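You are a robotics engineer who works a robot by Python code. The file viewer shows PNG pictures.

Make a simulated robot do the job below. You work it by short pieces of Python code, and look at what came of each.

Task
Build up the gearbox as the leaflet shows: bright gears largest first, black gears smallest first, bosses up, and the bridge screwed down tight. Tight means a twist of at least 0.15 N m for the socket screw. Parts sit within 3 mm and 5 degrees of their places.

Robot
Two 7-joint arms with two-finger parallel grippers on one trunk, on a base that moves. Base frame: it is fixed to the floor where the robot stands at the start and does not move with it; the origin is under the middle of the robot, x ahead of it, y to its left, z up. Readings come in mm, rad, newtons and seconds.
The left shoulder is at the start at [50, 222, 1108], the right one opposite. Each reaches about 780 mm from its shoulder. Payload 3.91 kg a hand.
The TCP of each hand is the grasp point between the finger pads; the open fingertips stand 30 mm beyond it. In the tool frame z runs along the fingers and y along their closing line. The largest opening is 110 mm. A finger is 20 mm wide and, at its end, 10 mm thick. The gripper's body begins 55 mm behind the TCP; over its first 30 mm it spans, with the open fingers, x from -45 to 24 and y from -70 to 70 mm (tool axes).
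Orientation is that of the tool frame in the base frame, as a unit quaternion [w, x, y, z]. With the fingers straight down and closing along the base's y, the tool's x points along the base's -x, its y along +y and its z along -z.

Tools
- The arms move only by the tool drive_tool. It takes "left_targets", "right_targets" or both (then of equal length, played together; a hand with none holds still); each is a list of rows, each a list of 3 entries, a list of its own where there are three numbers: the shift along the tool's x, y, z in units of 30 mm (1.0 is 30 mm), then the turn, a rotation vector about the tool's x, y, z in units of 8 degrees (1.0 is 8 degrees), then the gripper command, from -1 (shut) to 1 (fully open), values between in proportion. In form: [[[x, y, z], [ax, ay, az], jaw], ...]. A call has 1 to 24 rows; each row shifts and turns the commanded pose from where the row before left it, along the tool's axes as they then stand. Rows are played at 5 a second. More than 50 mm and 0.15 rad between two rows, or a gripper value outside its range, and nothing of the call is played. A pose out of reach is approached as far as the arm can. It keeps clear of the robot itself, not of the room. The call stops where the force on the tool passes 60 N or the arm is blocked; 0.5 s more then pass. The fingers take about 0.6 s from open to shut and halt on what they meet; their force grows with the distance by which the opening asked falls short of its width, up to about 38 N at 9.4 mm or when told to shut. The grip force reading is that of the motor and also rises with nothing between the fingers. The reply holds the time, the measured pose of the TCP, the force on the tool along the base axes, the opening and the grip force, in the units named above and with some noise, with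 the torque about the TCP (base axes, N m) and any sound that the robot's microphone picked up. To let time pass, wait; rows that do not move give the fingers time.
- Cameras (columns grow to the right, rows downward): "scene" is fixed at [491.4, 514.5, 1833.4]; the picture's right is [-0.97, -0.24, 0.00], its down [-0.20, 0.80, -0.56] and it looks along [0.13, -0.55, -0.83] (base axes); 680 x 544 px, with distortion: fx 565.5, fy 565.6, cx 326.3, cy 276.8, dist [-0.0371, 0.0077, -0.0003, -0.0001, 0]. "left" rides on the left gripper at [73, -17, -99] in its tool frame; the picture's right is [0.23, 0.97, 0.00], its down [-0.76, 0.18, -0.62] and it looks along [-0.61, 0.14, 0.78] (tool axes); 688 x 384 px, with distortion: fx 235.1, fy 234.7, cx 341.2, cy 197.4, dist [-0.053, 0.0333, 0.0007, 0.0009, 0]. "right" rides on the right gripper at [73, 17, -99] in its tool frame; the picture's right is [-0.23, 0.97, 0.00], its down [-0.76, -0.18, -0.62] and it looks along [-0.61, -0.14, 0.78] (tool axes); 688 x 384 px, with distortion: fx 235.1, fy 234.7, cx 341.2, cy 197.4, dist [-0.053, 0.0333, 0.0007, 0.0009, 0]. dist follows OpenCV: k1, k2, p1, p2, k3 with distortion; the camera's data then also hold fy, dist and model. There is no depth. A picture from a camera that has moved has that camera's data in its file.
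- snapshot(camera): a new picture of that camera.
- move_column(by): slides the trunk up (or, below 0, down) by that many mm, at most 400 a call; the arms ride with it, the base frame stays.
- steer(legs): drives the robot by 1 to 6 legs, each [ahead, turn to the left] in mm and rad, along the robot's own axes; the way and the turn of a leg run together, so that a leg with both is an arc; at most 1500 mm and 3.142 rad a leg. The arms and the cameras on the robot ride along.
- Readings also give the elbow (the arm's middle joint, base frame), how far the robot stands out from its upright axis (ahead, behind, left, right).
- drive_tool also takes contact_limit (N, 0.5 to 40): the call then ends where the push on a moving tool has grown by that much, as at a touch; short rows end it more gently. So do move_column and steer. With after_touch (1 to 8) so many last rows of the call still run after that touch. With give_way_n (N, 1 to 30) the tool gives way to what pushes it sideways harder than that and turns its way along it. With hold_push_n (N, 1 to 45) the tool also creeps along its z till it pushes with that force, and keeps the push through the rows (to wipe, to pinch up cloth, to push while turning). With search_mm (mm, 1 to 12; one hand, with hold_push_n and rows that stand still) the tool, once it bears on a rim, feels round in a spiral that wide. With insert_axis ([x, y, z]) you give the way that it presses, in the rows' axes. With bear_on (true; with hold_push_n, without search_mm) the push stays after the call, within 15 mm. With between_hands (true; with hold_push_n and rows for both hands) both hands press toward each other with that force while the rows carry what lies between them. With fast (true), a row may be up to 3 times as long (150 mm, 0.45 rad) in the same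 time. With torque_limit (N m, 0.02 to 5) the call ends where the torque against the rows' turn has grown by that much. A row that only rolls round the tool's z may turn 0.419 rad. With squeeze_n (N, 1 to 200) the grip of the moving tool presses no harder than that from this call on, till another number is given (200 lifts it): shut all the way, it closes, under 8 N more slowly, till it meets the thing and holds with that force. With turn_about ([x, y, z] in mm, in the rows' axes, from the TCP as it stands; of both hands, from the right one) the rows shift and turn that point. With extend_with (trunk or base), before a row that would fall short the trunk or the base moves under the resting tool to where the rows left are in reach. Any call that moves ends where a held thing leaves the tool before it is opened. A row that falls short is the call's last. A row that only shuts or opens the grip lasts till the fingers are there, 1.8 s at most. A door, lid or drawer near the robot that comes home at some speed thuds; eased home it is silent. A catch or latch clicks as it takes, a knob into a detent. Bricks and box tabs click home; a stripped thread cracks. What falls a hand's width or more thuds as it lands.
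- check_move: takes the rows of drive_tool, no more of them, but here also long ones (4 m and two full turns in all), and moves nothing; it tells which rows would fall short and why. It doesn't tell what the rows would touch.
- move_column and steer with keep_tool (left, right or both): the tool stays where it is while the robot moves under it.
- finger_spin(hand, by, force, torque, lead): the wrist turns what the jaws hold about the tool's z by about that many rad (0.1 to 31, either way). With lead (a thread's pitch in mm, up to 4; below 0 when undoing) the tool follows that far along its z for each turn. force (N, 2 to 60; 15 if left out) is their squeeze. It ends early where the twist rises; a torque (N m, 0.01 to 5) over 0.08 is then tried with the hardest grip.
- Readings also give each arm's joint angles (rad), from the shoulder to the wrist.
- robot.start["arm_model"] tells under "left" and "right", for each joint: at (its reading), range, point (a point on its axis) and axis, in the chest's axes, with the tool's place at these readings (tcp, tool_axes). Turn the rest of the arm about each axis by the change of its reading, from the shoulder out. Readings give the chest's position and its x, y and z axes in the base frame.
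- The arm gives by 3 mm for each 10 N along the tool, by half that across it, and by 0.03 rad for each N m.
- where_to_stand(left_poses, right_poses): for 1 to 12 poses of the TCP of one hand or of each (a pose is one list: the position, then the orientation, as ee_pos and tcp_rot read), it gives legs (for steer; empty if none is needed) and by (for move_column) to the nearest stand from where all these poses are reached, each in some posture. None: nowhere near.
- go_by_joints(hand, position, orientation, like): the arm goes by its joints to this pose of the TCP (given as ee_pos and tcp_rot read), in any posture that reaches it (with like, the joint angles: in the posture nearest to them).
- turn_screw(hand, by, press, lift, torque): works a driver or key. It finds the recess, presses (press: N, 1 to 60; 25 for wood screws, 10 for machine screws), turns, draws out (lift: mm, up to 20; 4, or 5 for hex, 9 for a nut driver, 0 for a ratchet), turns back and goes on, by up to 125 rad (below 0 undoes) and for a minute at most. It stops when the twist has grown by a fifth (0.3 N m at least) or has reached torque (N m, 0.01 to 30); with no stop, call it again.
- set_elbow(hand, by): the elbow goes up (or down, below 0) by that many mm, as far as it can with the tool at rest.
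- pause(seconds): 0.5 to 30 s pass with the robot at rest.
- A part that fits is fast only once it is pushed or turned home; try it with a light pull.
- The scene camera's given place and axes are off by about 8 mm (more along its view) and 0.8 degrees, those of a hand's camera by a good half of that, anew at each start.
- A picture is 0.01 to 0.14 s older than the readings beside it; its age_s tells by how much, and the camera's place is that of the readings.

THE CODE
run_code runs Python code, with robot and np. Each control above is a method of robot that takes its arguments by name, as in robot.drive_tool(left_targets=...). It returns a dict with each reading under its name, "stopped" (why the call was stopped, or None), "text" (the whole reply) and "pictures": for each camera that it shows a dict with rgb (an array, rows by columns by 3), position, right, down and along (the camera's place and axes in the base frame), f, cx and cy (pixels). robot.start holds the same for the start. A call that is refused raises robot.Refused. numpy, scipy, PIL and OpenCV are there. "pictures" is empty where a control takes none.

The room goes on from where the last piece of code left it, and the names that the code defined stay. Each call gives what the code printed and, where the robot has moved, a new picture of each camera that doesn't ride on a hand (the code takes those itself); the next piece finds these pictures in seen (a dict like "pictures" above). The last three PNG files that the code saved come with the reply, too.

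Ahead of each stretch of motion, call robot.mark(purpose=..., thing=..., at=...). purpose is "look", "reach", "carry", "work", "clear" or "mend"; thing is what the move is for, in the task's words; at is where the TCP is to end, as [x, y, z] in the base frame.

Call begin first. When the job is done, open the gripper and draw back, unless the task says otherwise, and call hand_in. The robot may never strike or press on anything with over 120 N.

Request:
begin()

```text
The code runs in /workdir/runs/start0.
time_s: 0.0
left_ee_pos: [404.5, -8.6, 1196.4]
left_tcp_rot: [0.001, -0.001, 1.0, 0.0]
left_contact_force: [-0.1, 1.6, -0.5]
left_torque: [0.0, 0.0, -0.01]
left_gripper_width: 109.8
left_grip_force: 0.1
left_joint angles: [2.272, 0.115, -1.627, 1.203, -0.918, 1.834, -1.984]
left_elbow: [277.0, 237.1, 1299.9]
right_ee_pos: [317.7, -340.1, 1230.3]
right_tcp_rot: [0.0, 0.0, 1.0, 0.0]
right_contact_force: [-0.2, -0.2, 1.5]
right_torque: [0.0, 0.03, -0.04]
right_gripper_width: 110.3
right_grip_force: 0.1
right_joint angles: [-0.068, 2.239, 0.646, 1.644, -0.799, 1.951, -2.66]
right_elbow: [80.0, -447.5, 1300.9]
trunk travel left (down, up): [-350.0, 132.0]
robot x, y, heading: [0.5, 0.1, -0.001]
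stands out: [449.0, 293.0, 299.0, 521.0]
chest position: [0.9, 0.3, 1109.6]
chest axes: [[1.0, 0.0, 0.0], [0.0, 1.0, 0.0], [0.0, 0.0, 1.0]]
at 0 s; pictures: scene
```

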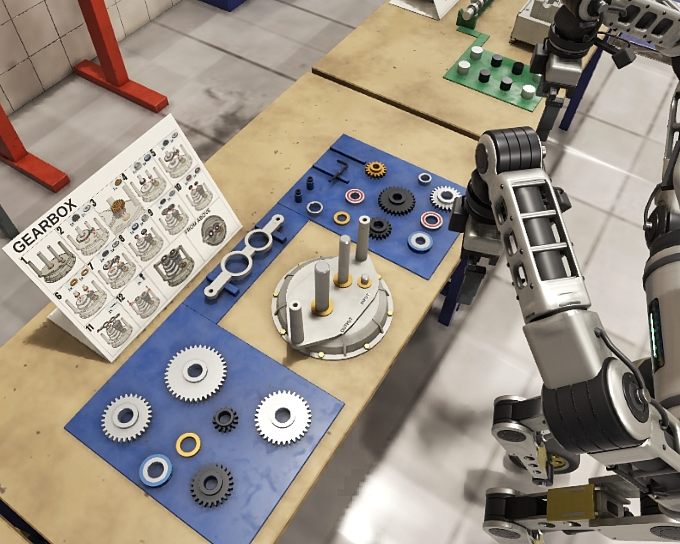

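```python
import numpy as np, cv2, json
from PIL import Image
print(robot.start.keys())
print(robot.start['text'])
print(json.dumps(robot.start['arm_model'], default=lambda o: np.array(o).tolist()))
p=robot.start['pictures']['scene']
print({k:(v if k!='rgb' else v.shape) for k,v in p.items()})
im=Image.fromarray(p['rgb']); im.resize((2040,1632),Image.LANCZOS).save('scene0.png')
for c in ['left','right']:
    r=robot.snapshot(camera=c)
    q=r['pictures'][c]
    print({k:(v if k!='rgb' else v.shape) for k,v in q.items()})
    Image.fromarray(q['rgb']).resize((1376,768),Image.LANCZOS).save(c+'0.png')
```

```text
dict_keys(['stopped', 'text', 'time_s', 'left_ee_pos', 'left_tcp_rot', 'left_contact_force', 'left_torque', 'left_gripper_width', 'left_grip_force', 'left_joint angles', 'left_elbow', 'right_ee_pos', 'right_tcp_rot', 'right_contact_force', 'right_torque', 'right_gripper_width', 'right_grip_force', 'right_joint angles', 'right_elbow', 'trunk travel left (down, up)', 'robot x, y, heading', 'stands out', 'chest position', 'chest axes', 'pictures', 'arm_model'])
time_s: 0.0
left_ee_pos: [404.5, -8.6, 1196.4]
left_tcp_rot: [0.001, -0.001, 1.0, 0.0]
left_contact_force: [-0.1, 1.6, -0.5]
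left_torque: [0.0, 0.0, -0.01]
left_gripper_width: 109.8
left_grip_force: 0.1
left_joint angles: [2.272, 0.115, -1.627, 1.203, -0.918, 1.834, -1.984]
left_elbow: [277.0, 237.1, 1299.9]
right_ee_pos: [317.7, -340.1, 1230.3]
right_tcp_rot: [0.0, 0.0, 1.0, 0.0]
right_contact_force: [-0.2, -0.2, 1.5]
right_torque: [0.0, 0.03, -0.04]
right_gripper_width: 110.3
right_grip_force: 0.1
right_joint angles: [-0.068, 2.239, 0.646, 1.644, -0.799, 1.951, -2.66]
right_elbow: [80.0, -447.5, 1300.9]
trunk travel left (down, up): [-350.0, 132.0]
robot x, y, heading: [0.5, 0.1, -0.001]
stands out: [449.0, 293.0, 299.0, 521.0]
chest position: [0.9, 0.3, 1109.6]
chest axes: [[1.0, 0.0, 0.0], [0.0, 1.0, 0.0], [0.0, 0.0, 1.0]]
{"left": {"at": [2.27224, 0.11554, -1.62577, 1.20201, -0.91874, 1.83399, -1.98409], "range": [[-1.15192, 2.96706], [-0.40143, 2.56563], [-2.56563, 2.56563], [0.03491, 2.51327], [-2.86234, 2.86234], [-2.00713, 2.00713], [-3.00197, 3.00197]], "point": [[50.0, 157.8, 0.0], [50.0, 222.2, 0.0], [117.7, 232.5, 57.2], [278.3, 236.7, 191.4], [327.4, 164.6, 227.2], [403.5, -8.4, 278.4], [403.6, -8.5, 223.4]], "axis": [[0.0, -1.0, 0.0], [-0.6453, 0.0, 0.7639], [-0.7588, -0.1153, -0.641], [0.6395, 0.0546, -0.7669], [-0.3887, 0.8836, -0.2612], [0.9153, 0.4029, 0.0006], [-0.001, 0.0008, 1.0]], "slides": [false, false, false, false, false, false, false], "tcp": [403.7, -8.6, 88.4], "tool_axes": [[-1.0, -0.0013, -0.001], [-0.0013, 1.0, -0.0008], [0.001, -0.0008, -1.0]]}, "right": {"at": [-0.06824, 2.23891, 0.64664, 1.6434, -0.79936, 1.95128, -2.66058], "range": [[-1.15192, 2.96706], [-0.40143, 2.56563], [-2.56563, 2.56563], [0.03491, 2.51327], [-2.86234, 2.86234], [-2.00713, 2.00713], [-3.00197, 3.00197]], "point": [[50.0, -157.8, 0.0], [50.0, -222.2, 0.0], [53.8, -292.3, 55.2], [79.1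, -448.4, 192.3], [157.0, -423.9, 239.5], [318.3, -339.9, 312.2], [318.3, -339.9, 257.2]], "axis": [[0.0, -1.0, 0.0], [-0.9977, 0.0, 0.0681], [0.0422, -0.785, 0.6181], [-0.5584, 0.4945, 0.6661], [0.8233, 0.4292, 0.3715], [-0.4626, 0.8866, 0.0008], [-0.0002, 0.0008, -1.0]], "slides": [false, false, false, false, false, false, false], "tcp": [318.2, -339.7, 122.2], "tool_axes": [[-1.0, 0.0001, 0.0002], [0.0001, 1.0, 0.0008], [-0.0002, 0.0008, -1.0]]}}
{'position': array([ 491.4,  514.5, 1833.4]), 'right': array([-0.9715, -0.237 ,  0.    ]), 'down': array([-0.196 ,  0.8034, -0.5622]), 'along': array([ 0.1333, -0.5462, -0.827 ]), 'f': 565.5, 'cx': 326.3, 'cy': 276.8, 'fy': 565.6, 'dist': array([-0.0371,  0.0077, -0.0003, -0.0001,  0.    ]), 'model': 'radial', 'age_s': 0.023, 'rgb': (544, 680, 3)}
{'position': array([ 331.2,  -26. , 1293.9]), 'right': array([-0.2288,  0.9734, -0.0014]), 'down': array([0.7613, 0.1798, 0.6229]), 'along': array([ 0.6067,  0.1415, -0.7823]), 'f': 235.1, 'cx': 341.2, 'cy': 197.4, 'fy': 234.7, 'dist': array([-0.053 ,  0.0333,  0.0007,  0.0009,  0.    ]), 'model': 'radial', 'age_s': 0.04, 'rgb': (384, 688, 3)}
{'position': array([ 243.8, -322.8, 1329.8]), 'right': array([2.269e-01, 9.739e-01, 6.000e-04]), 'down': array([ 0.7618, -0.1778,  0.6229]), 'along': array([ 0.6069, -0.1409, -0.7823]), 'f': 235.1, 'cx': 341.2, 'cy': 197.4, 'fy': 234.7, 'dist': array([-0.053 ,  0.0333,  0.0007,  0.0009,  0.    ]), 'model': 'radial', 'age_s': 0.023, 'rgb': (384, 688, 3)}
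at 0 s; pictures: left0.png, right0.png
```

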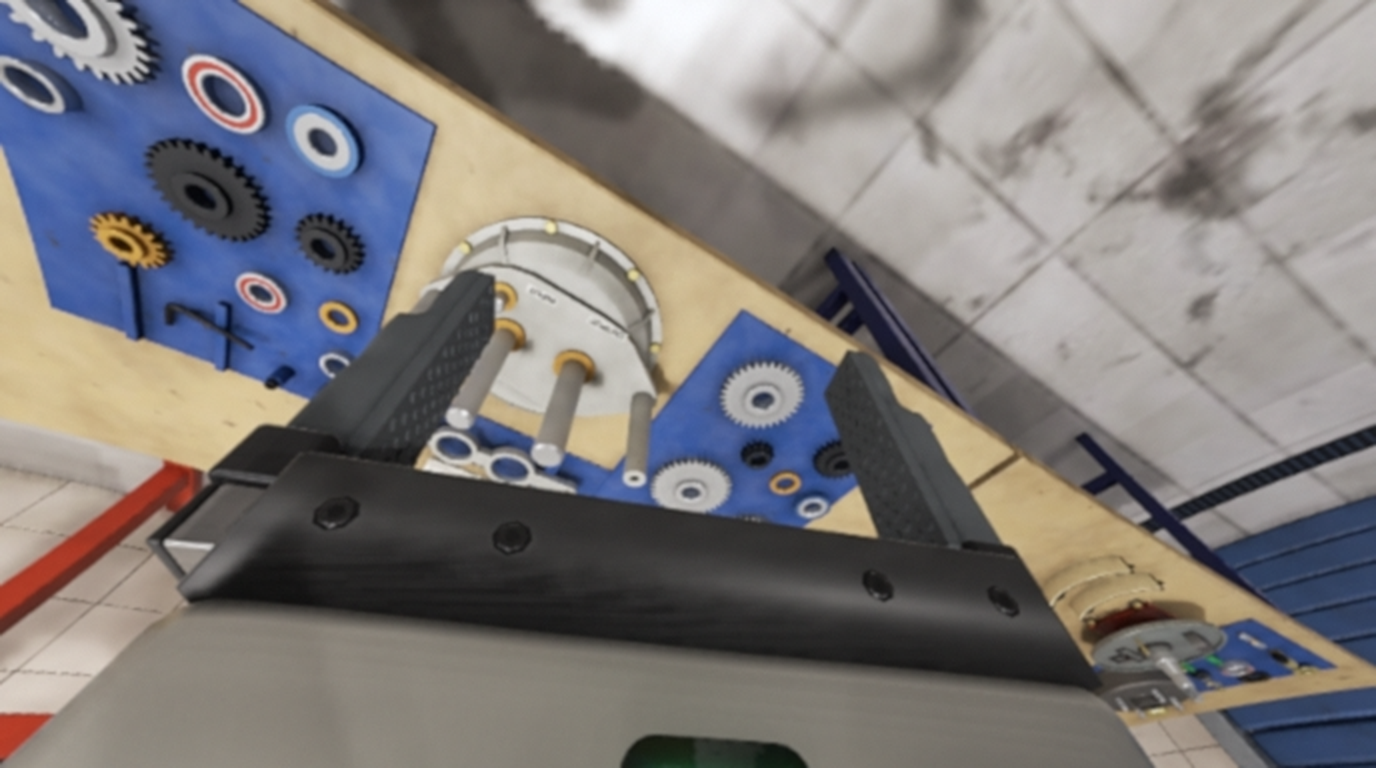

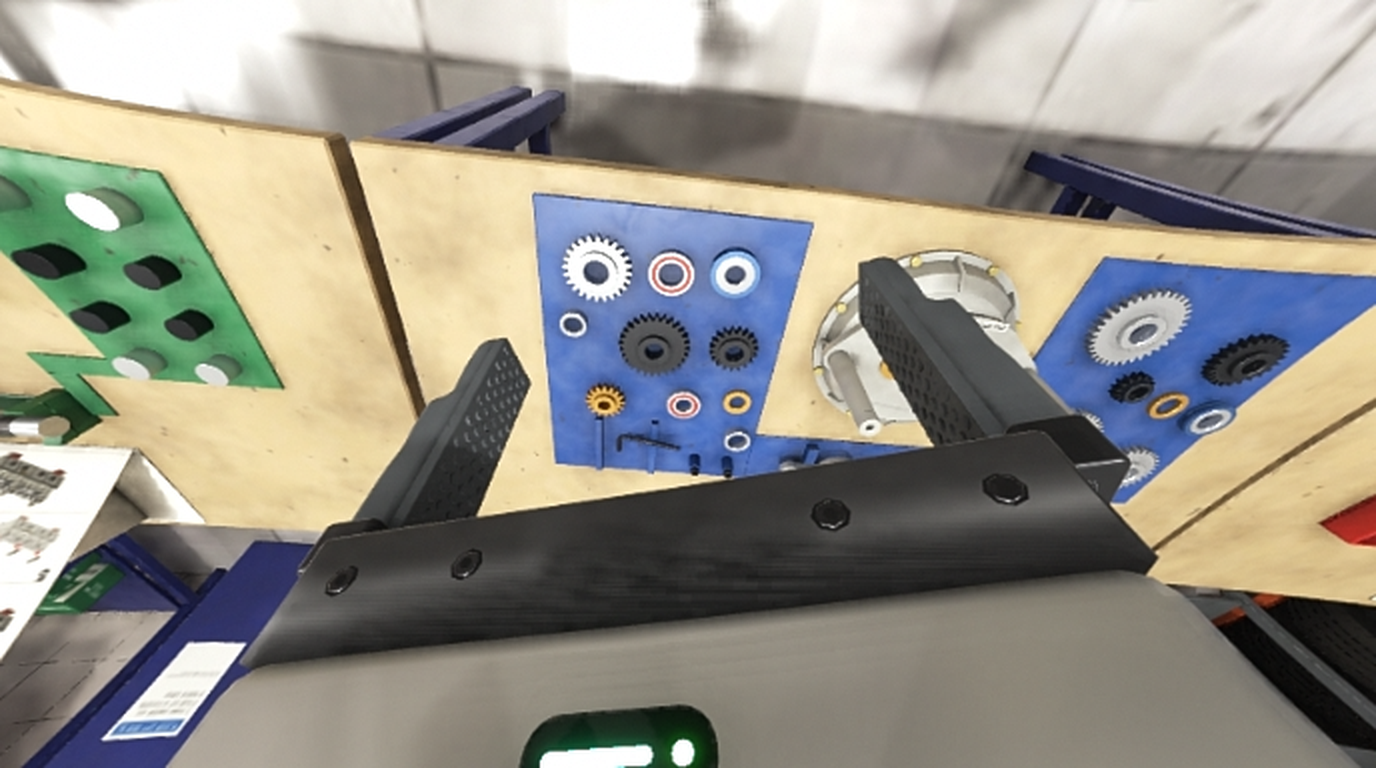

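View /workdir/runs/start0/scene0.png

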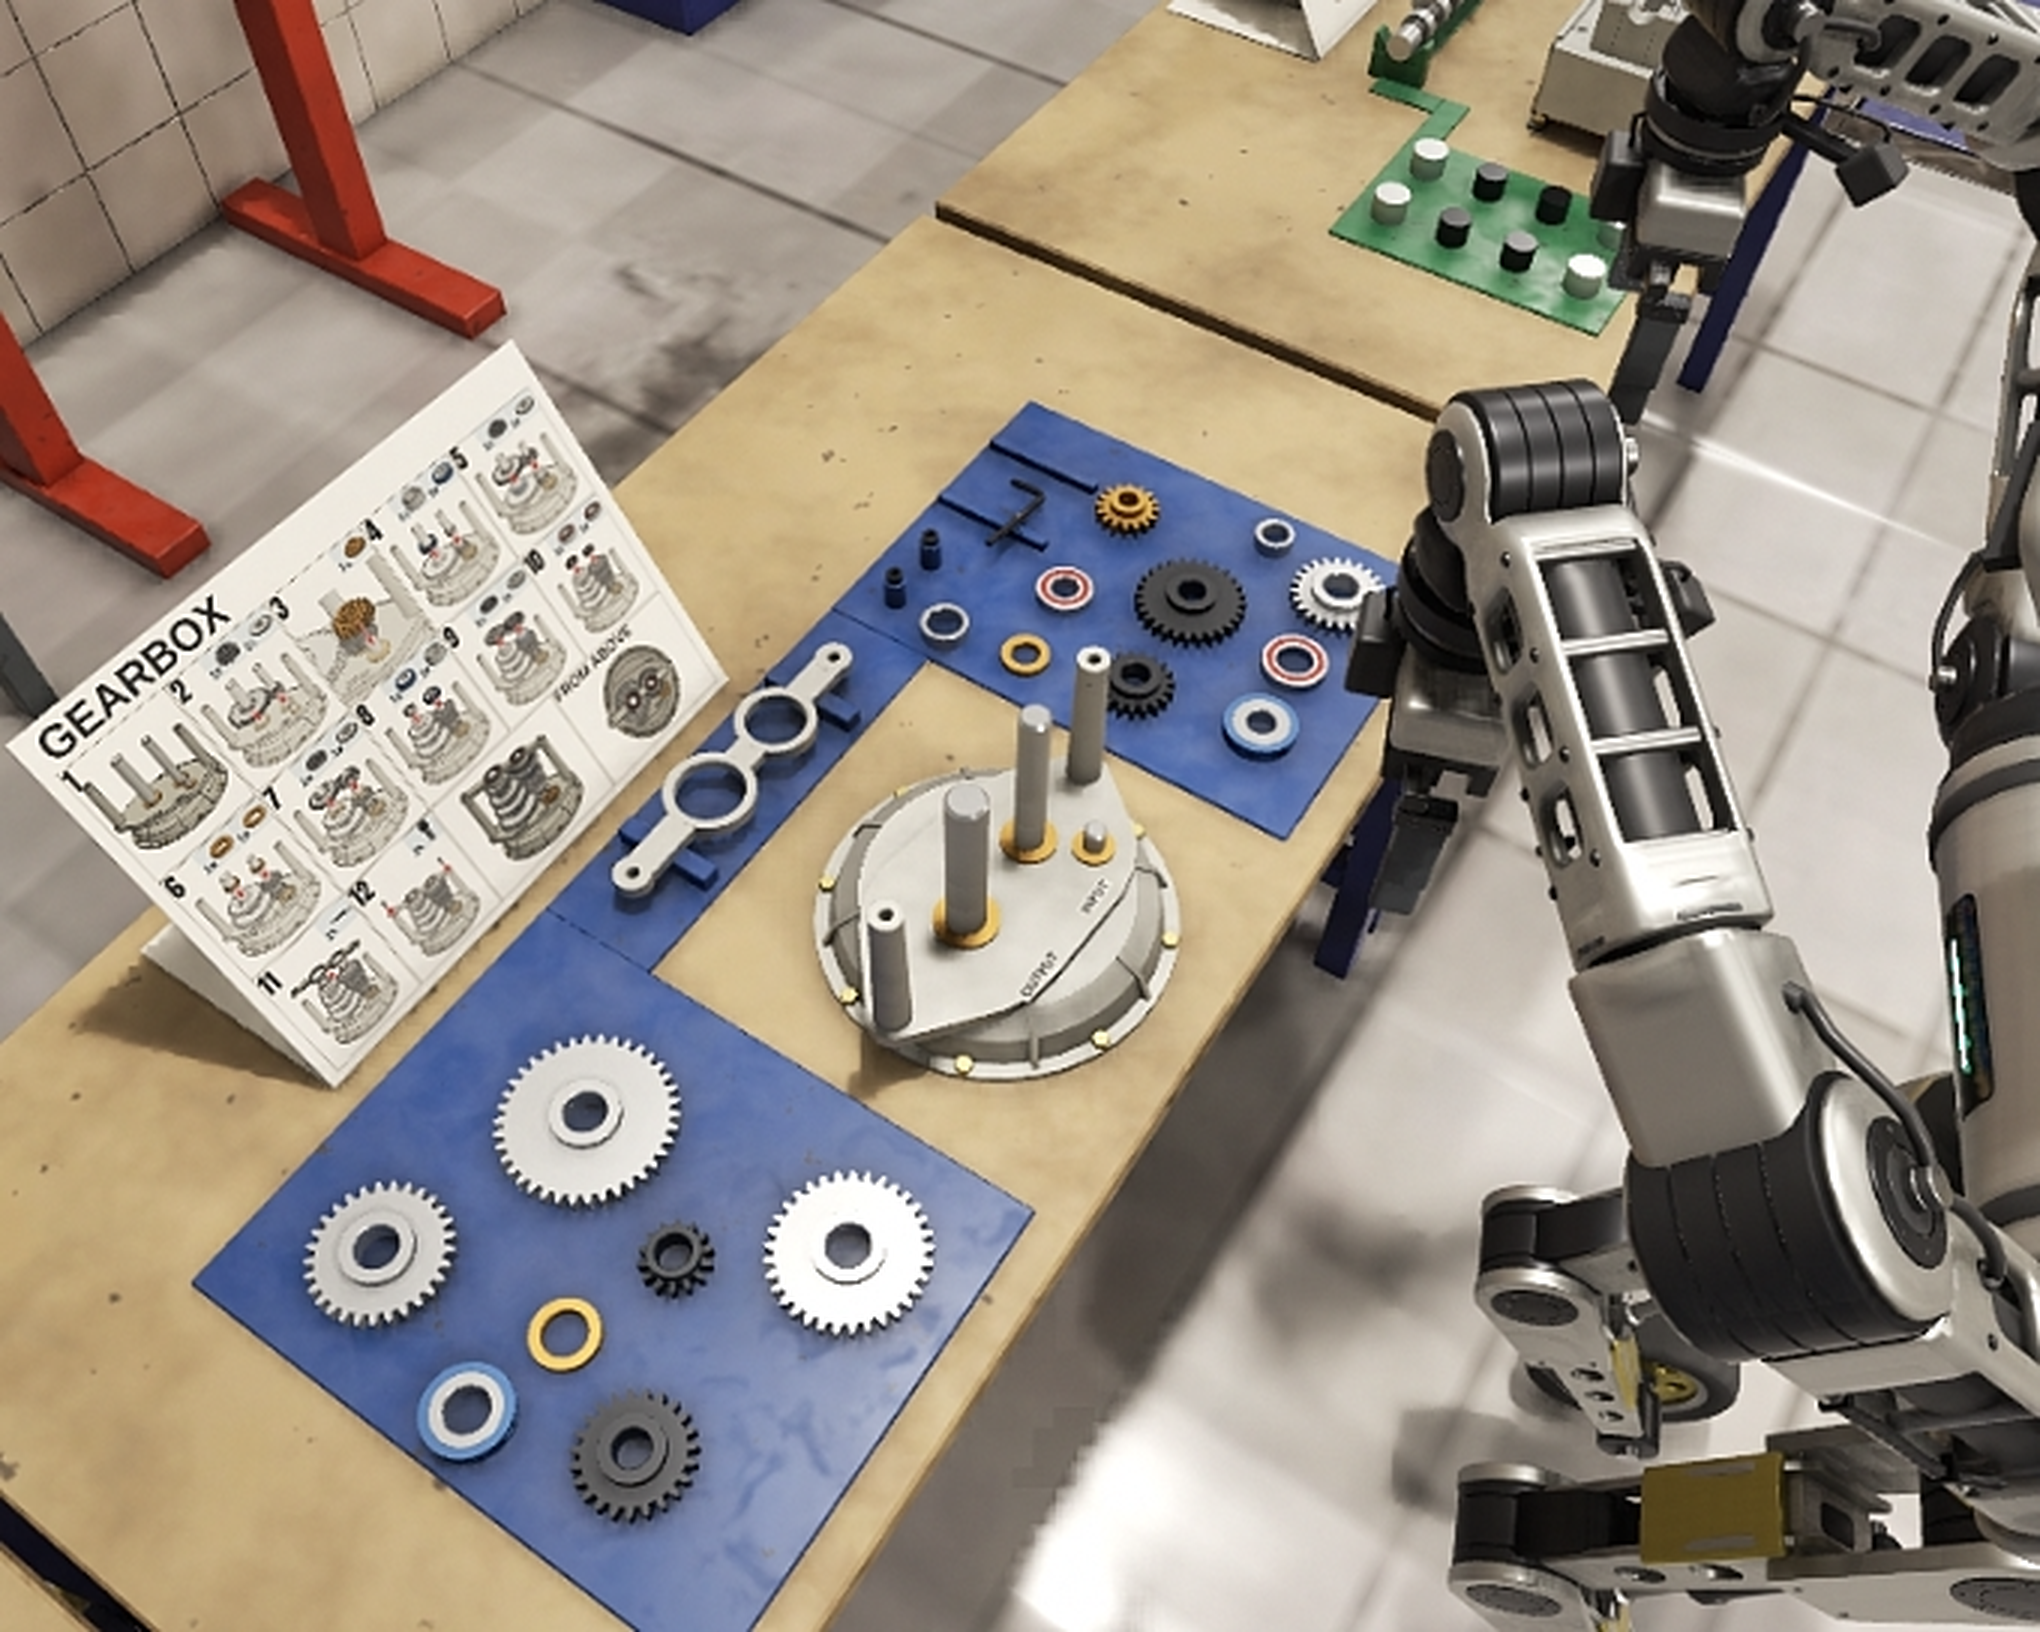

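```python
def avg_snap(cam,n=6):
    ims=[];last=None
    for i in range(n):
        last=robot.snapshot(camera=cam)['pictures'][cam]
        ims.append(last['rgb'].astype(np.float32))
    d=dict(last); d['rgb']=np.clip(np.mean(ims,0),0,255).astype(np.uint8); d['rgbf']=np.mean(ims,0)
    return d
S0=avg_snap('scene',10)
L0=avg_snap('left',4); R0=avg_snap('right',4)
src=np.float32([[5,745],[512,340],[728,683],[335,1087]])/3-1/3
W,H=1800,1260
M=cv2.getPerspectiveTransform(src,np.float32([[0,0],[W,0],[W,H],[0,H]]))
o=cv2.warpPerspective(S0['rgbf'],M,(W,H),flags=cv2.INTER_LANCZOS4)
b=cv2.GaussianBlur(o,(0,0),6)
o=np.clip(o+0.6*(o-b),0,255).astype(np.uint8)
Image.fromarray(o).save('leaf.png')
print(robot.snapshot(camera='scene')['time_s'] if 'time_s' in robot.snapshot(camera='scene') else None)
```

```text
None
at 0 s; pictures: leaf.png
```

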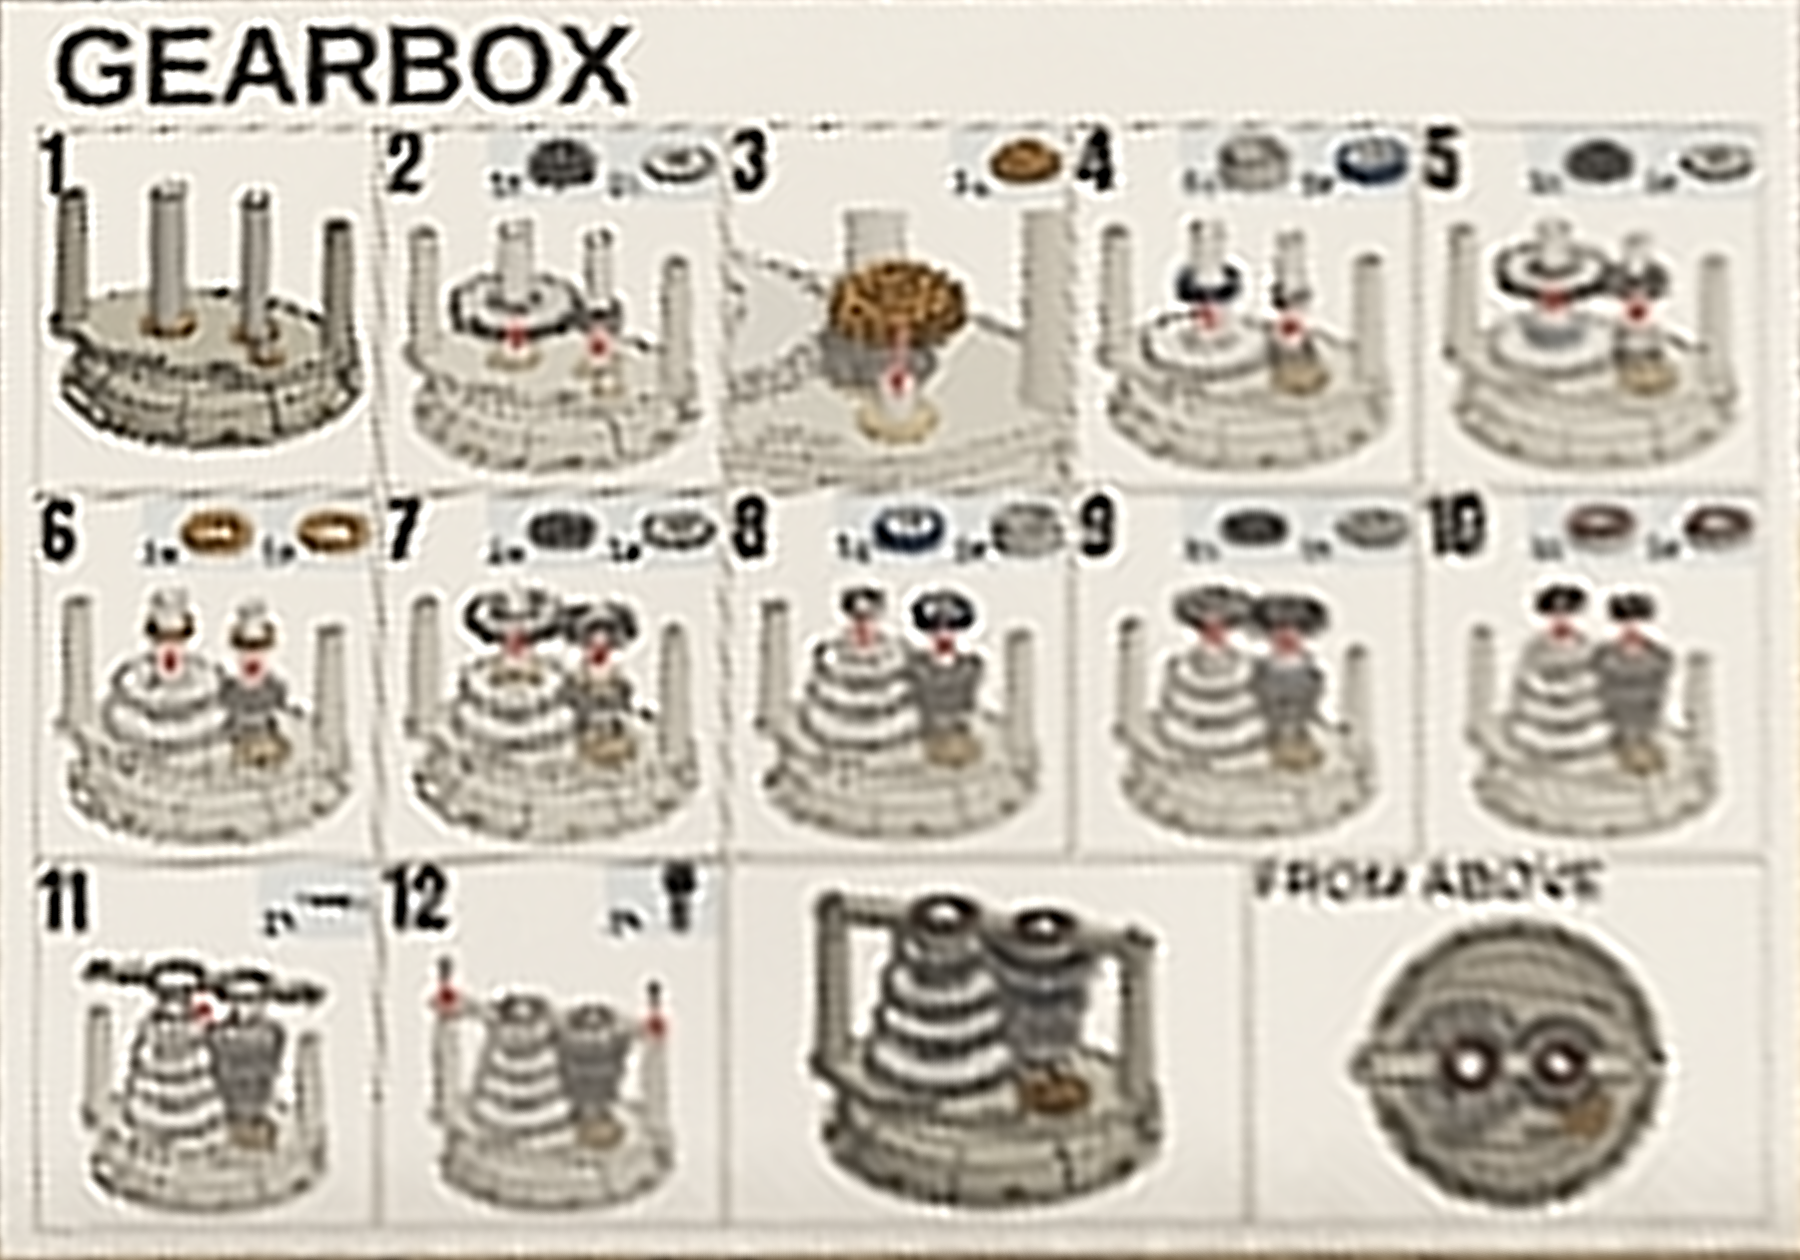

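```python
from scipy.spatial.transform import Rotation as Rot
from scipy.optimize import least_squares
np.set_printoptions(precision=2,suppress=True,linewidth=160)
def K(c): return np.array([[c['f'],0,c['cx']],[0,c['fy'],c['cy']],[0,0,1.]])
def Rc(c):
    R=np.stack([c['right'],c['down'],c['along']],1).astype(float)
    u,s,vt=np.linalg.svd(R); return u@vt
def ray(c,uv):
    uv=np.array(uv,float).reshape(-1,1,2)
    n=cv2.undistortPointsIter(uv,K(c),np.array(c['dist'],float),None,None,(cv2.TERM_CRITERIA_COUNT|cv2.TERM_CRITERIA_EPS,50,1e-9)).reshape(-1,2)
    d=np.c_[n,np.ones(len(n))]@Rc(c).T
    return d/np.linalg.norm(d,axis=1,keepdims=True)
def onz(c,uv,z):
    d=ray(c,uv); p=np.array(c['position'],float)
    o=p+d*((z-p[2])/d[:,2])[:,None]
    return o[0] if np.array(uv).ndim==1 else o
def proj(c,P):
    P=np.array(P,float); one=P.ndim==1
    q=(P.reshape(-1,3)-c['position'])@Rc(c)
    x=q[:,0]/q[:,2]; y=q[:,1]/q[:,2]; r2=x*x+y*y
    k1,k2,p1,p2,k3=c['dist']
    f=1+k1*r2+k2*r2*r2+k3*r2**3
    xd=x*f+2*p1*x*y+p2*(r2+2*x*x); yd=y*f+p1*(r2+2*y*y)+2*p2*x*y
    o=np.c_[c['f']*xd+c['cx'],c['fy']*yd+c['cy']]
    return o[0] if one else o
def tri(obs):
    A=np.zeros((3,3));b=np.zeros(3)
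    for c,uv in obs:
        d=ray(c,uv)[0]; M=np.eye(3)-np.outer(d,d); A+=M; b+=M@c['position']
    P=np.linalg.solve(A,b)
    return P,[np.round(proj(c,P)-uv,1) for c,uv in obs]
def u3(x,y): return np.array([(x+.5)/3-.5,(y+.5)/3-.5])
def u2(x,y): return np.array([(x+.5)/2-.5,(y+.5)/2-.5])
pts={'matR_far':[(S0,u3(1031,402)),(R0,u2(555,463)),(L0,u2(50,305))],
'matR_nearL':[(S0,u3(1283,838)),(R0,u2(812,224)),(L0,u2(436,126))],
'matL_nearR':[(S0,u3(1033,1213)),(R0,u2(1106,258)),(L0,u2(742,310))],
'postR':[(S0,u3(1093,659)),(R0,u2(869,427))],
'postL':[(S0,u3(885,914)),(L0,u2(634,478))],
'shaftO':[(S0,u3(966,800)),(L0,u2(547,455))],
'shaftI':[(S0,u3(1035,715)),(L0,u2(459,416))],
'blueR':[(S0,u3(1260,720)),(R0,u2(735,274)),(L0,u2(321,143))],
'W1':[(S0,u3(586,1110)),(L0,u2(690,492))],
'W2':[(S0,u3(848,1243)),(L0,u2(763,399)),(R0,u2(1142,333))],
}
for k,v in pts.items(): print(k,*tri(v))
```

```text
matR_far [ 724.35 -634.68  818.96] [array([ 0.3, -7. ]), array([ 1.9, -1. ]), array([ 9.1, -2.3])]
matR_nearL [ 445.25 -222.9   805.09] [array([-1.6, -4.6]), array([-0.5,  0. ]), array([ 5.8, -2.4])]
matL_nearR [560.66 107.23 808.69] [array([-2.4, -4.1]), array([-1.7,  0.6]), array([ 4.4, -2.4])]
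postR [ 594.39 -208.19  976.17] [array([-1.7, -2.7]), array([ 1.2, -2.8])]
postL [674.64  13.37 982.87] [array([-1.8, -5.1]), array([ 4., -3.])]
shaftO [644.38 -67.65 999.2 ] [array([-1.2, -5.3]), array([ 4.9, -3.2])]
shaftI [ 617.07 -142.    998.22] [array([-0.6, -5. ]), array([ 5.4, -2.8])]
blueR [ 477.35 -315.48  823.98] [array([-1. , -5.3]), array([0.1, 0.3]), array([ 7.1, -2.6])]
W1 [854.85 115.66 833.67] [array([-2.1, -5. ]), array([ 2.8, -2.2])]
W2 [663.97 163.53 832.08] [array([-1.7, -3.5]), array([ 3.3, -1.9]), array([-1.4,  0.7])]
at 0 s; pictures: none, as the robot has not moved
```

```python
def ortho(c,center,ang,w,h,z,res=0.5,interp=cv2.INTER_CUBIC):
    # picture up = direction ang, picture left = ang+90
    fw=np.array([np.cos(ang),np.sin(ang)]); lf=np.array([-np.sin(ang),np.cos(ang)])
    W=int(w/res);H=int(h/res)
    u,v=np.meshgrid(np.arange(W),np.arange(H))
    P=np.array(center[:2])+(-(u-W/2)*res)[...,None]*lf+(-(v-H/2)*res)[...,None]*fw
    P=np.dstack([P,np.full((H,W),z)]).reshape(-1,3)
    uv=proj(c,P).reshape(H,W,2).astype(np.float32)
    return cv2.remap(c['rgb'],uv[...,0],uv[...,1],interp)
ang=np.radians(-19.5)
o=ortho(S0,(700,-120),ang,1200,700,812,0.6)
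Image.fromarray(o).save('o1.png')
sp={'W1':(586,1110),'W2':(848,1243),'W3':(378,1245),'W4':(1337,588),'B1':(675,1250),'B2':(1137,676),'B3':(633,1446),'B4':(1190,588),'idler':(1127,497),'blueL':(467,1405),'blueR':(1260,720),'washL':(565,1332),'washR':(1025,654),'sleeveA':(944,620),'sleeveB':(1274,532),'redS':(1064,586),'redL':(1294,659),'scr1':(930,538),'scr2':(894,574),'brL':(632,872),'brR':(833,655),'brO':(708,788),'brI':(775,714),'key':(1043,497)}
for k,v in sp.items(): print(k,onz(S0,u3(*v),825))
for v in [(1385,700),(830,1620),(1180,1090),(935,215),(0,1040)]: print('edge',onz(S0,u3(*v),810))
for v in [(1335,975),(1690,390),(1660,1420),(1460,1460),(1485,1200)]: print('floor',onz(S0,u3(*v),0))
```

```text
W1 [850.23 121.2  825.  ]
W2 [660.2  166.77 825.  ]
W3 [943.01 238.29 825.  ]
W4 [ 432.57 -447.33  825.  ]
B1 [762.71 196.68 825.  ]
B2 [ 571.   -320.05  825.  ]
B3 [747.15 314.69 825.  ]
B4 [ 546.74 -419.21  825.  ]
idler [ 614.75 -507.06  825.  ]
blueL [850.22 316.21 825.  ]
blueR [ 472.97 -300.06  825.  ]
washL [810.02 261.29 825.  ]
washR [ 659.34 -321.07  825.  ]
sleeveA [ 728.9  -339.91  825.  ]
sleeveB [ 490.21 -496.47  825.  ]
redS [ 644.82 -397.36  825.  ]
redL [ 456.1  -365.68  825.  ]
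scr1 [ 761.99 -422.86  825.  ]
scr2 [ 780.01 -377.68  825.  ]
brL [885.06 -59.31 825.  ]
brR [ 803.47 -284.91  825.  ]
brO [ 856.41 -141.64  825.  ]
brI [ 829.53 -218.92  825.  ]
key [ 682.59 -490.42  825.  ]
edge [ 381.6  -354.62  810.  ]
edge [611.47 375.14 810.  ]
edge [478.61   8.23 810.  ]
edge [ 870.94 -856.57  810.  ]
edge [1263.69  163.65  810.  ]
floor [ 308.82 -591.75    0.  ]
floor [ -117.06 -1797.87     0.  ]
floor [ -97.57 -130.95    0.  ]
floor [107.5  -40.11   0.  ]
floor [ 104.78 -338.07    0.  ]
at 0 s; pictures: o1.png
```

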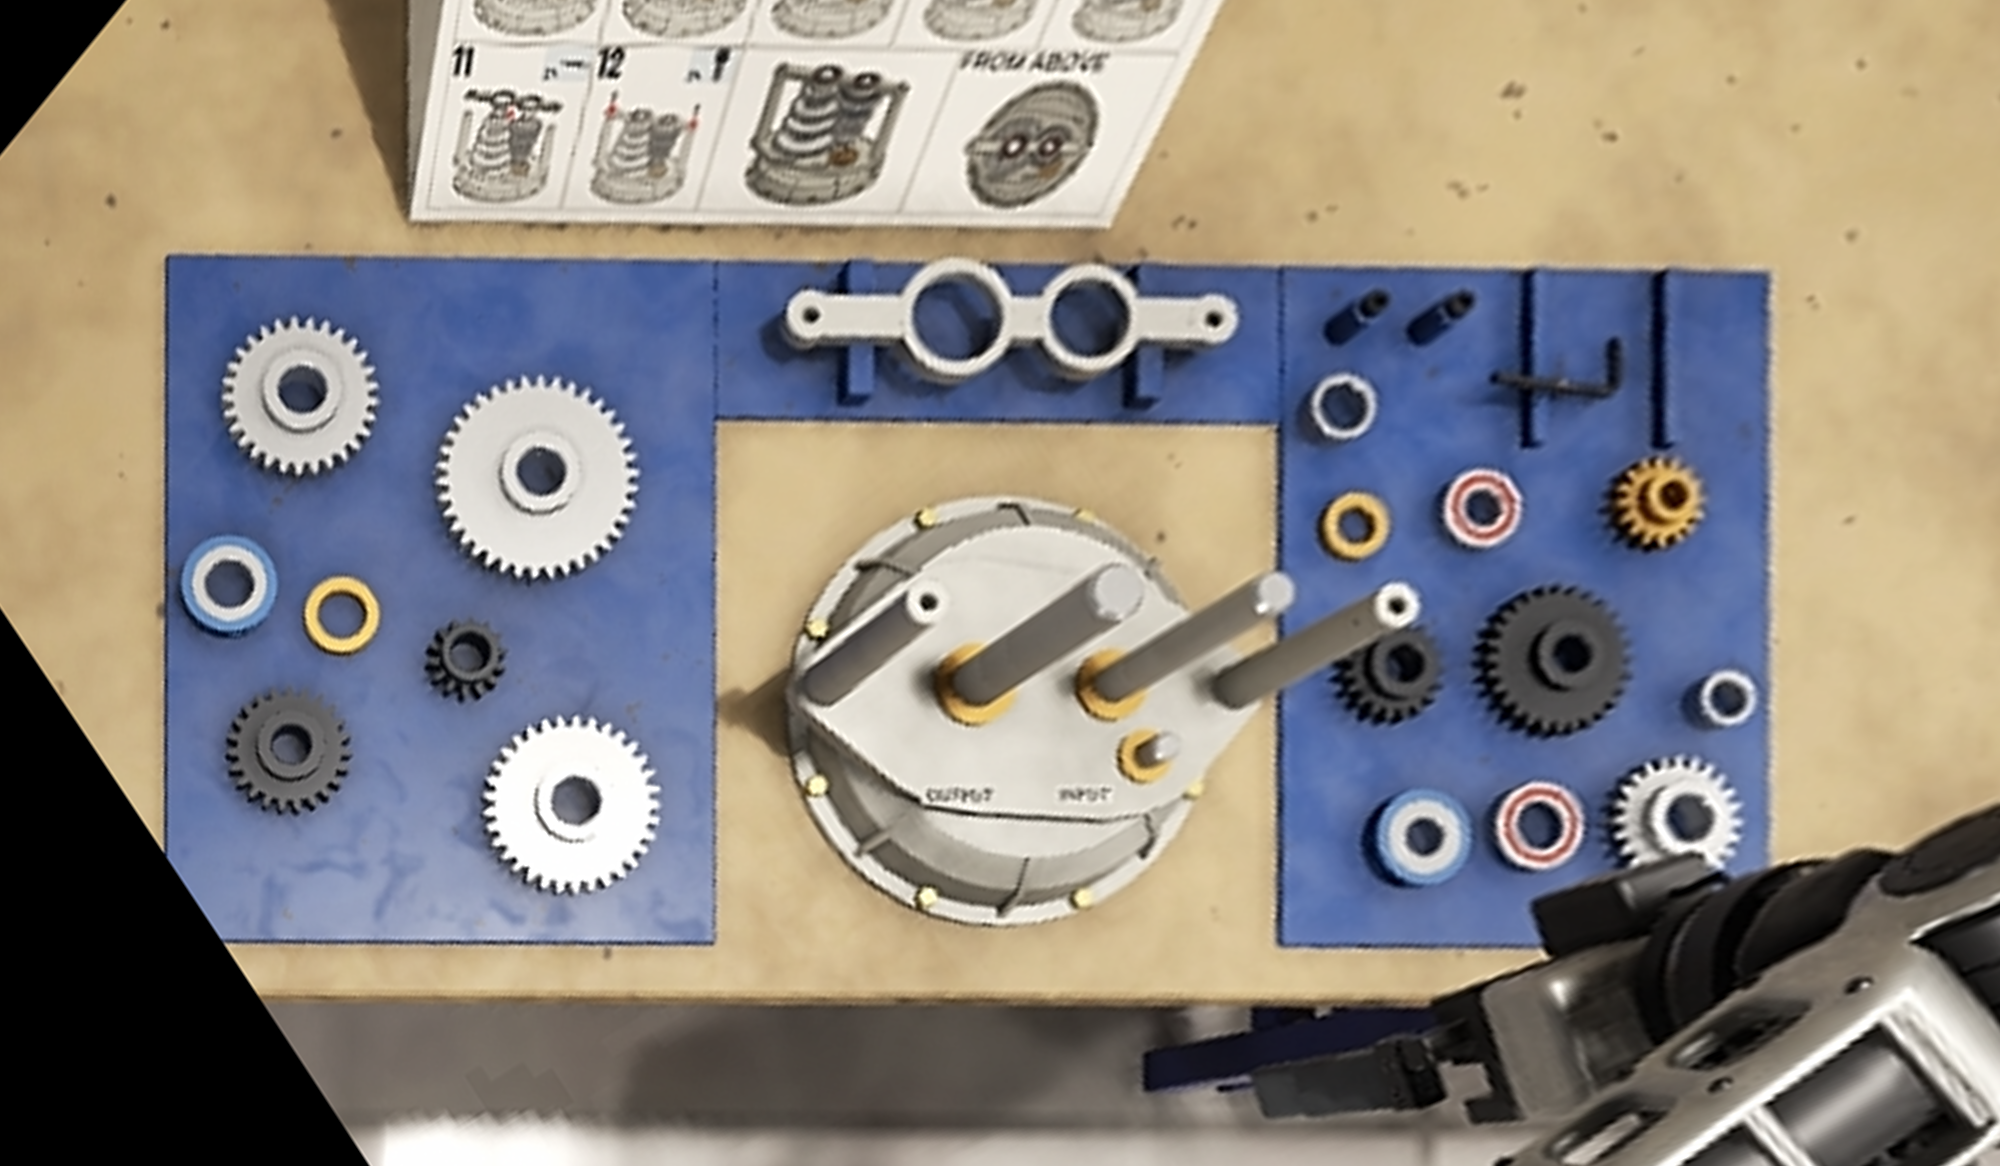

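```python
for i in range(4):
    r=robot.snapshot(camera='left'); q=r['pictures']['left']; print(r.keys(), q['position'],np.round(q['along'],4).tolist(),np.round(q['right'],4).tolist())
print(r['text'])
def crop(c,x0,y0,x1,y1,s=6,g=1.0):
    a=c['rgb'][y0:y1,x0:x1]
    a=(255*(a/255.)**g).astype(np.uint8)
    return Image.fromarray(a).resize(((x1-x0)*s,(y1-y0)*s),Image.LANCZOS)
crop(S0,420,0,680,320,5,0.7).save('a.png')
crop(S0,260,125,470,290,8,0.8).save('b.png')
crop(R0,260,90,460,250,8,0.8).save('c.png')
```

```text
dict_keys(['stopped', 'text', 'taken', 'pictures']) [ 331.2  -26.  1293.9] [0.6067, 0.1415, -0.7823] [-0.2288, 0.9734, -0.0014]
dict_keys(['stopped', 'text', 'taken', 'pictures']) [ 331.2  -26.  1293.9] [0.6067, 0.1415, -0.7823] [-0.2288, 0.9734, -0.0014]
dict_keys(['stopped', 'text', 'taken', 'pictures']) [ 331.2  -26.  1293.9] [0.6067, 0.1415, -0.7823] [-0.2288, 0.9734, -0.0014]
dict_keys(['stopped', 'text', 'taken', 'pictures']) [ 331.2  -26.  1293.9] [0.6067, 0.1415, -0.7823] [-0.2288, 0.9734, -0.0014]
taken
at 0 s; pictures: a.png, b.png, c.png
```

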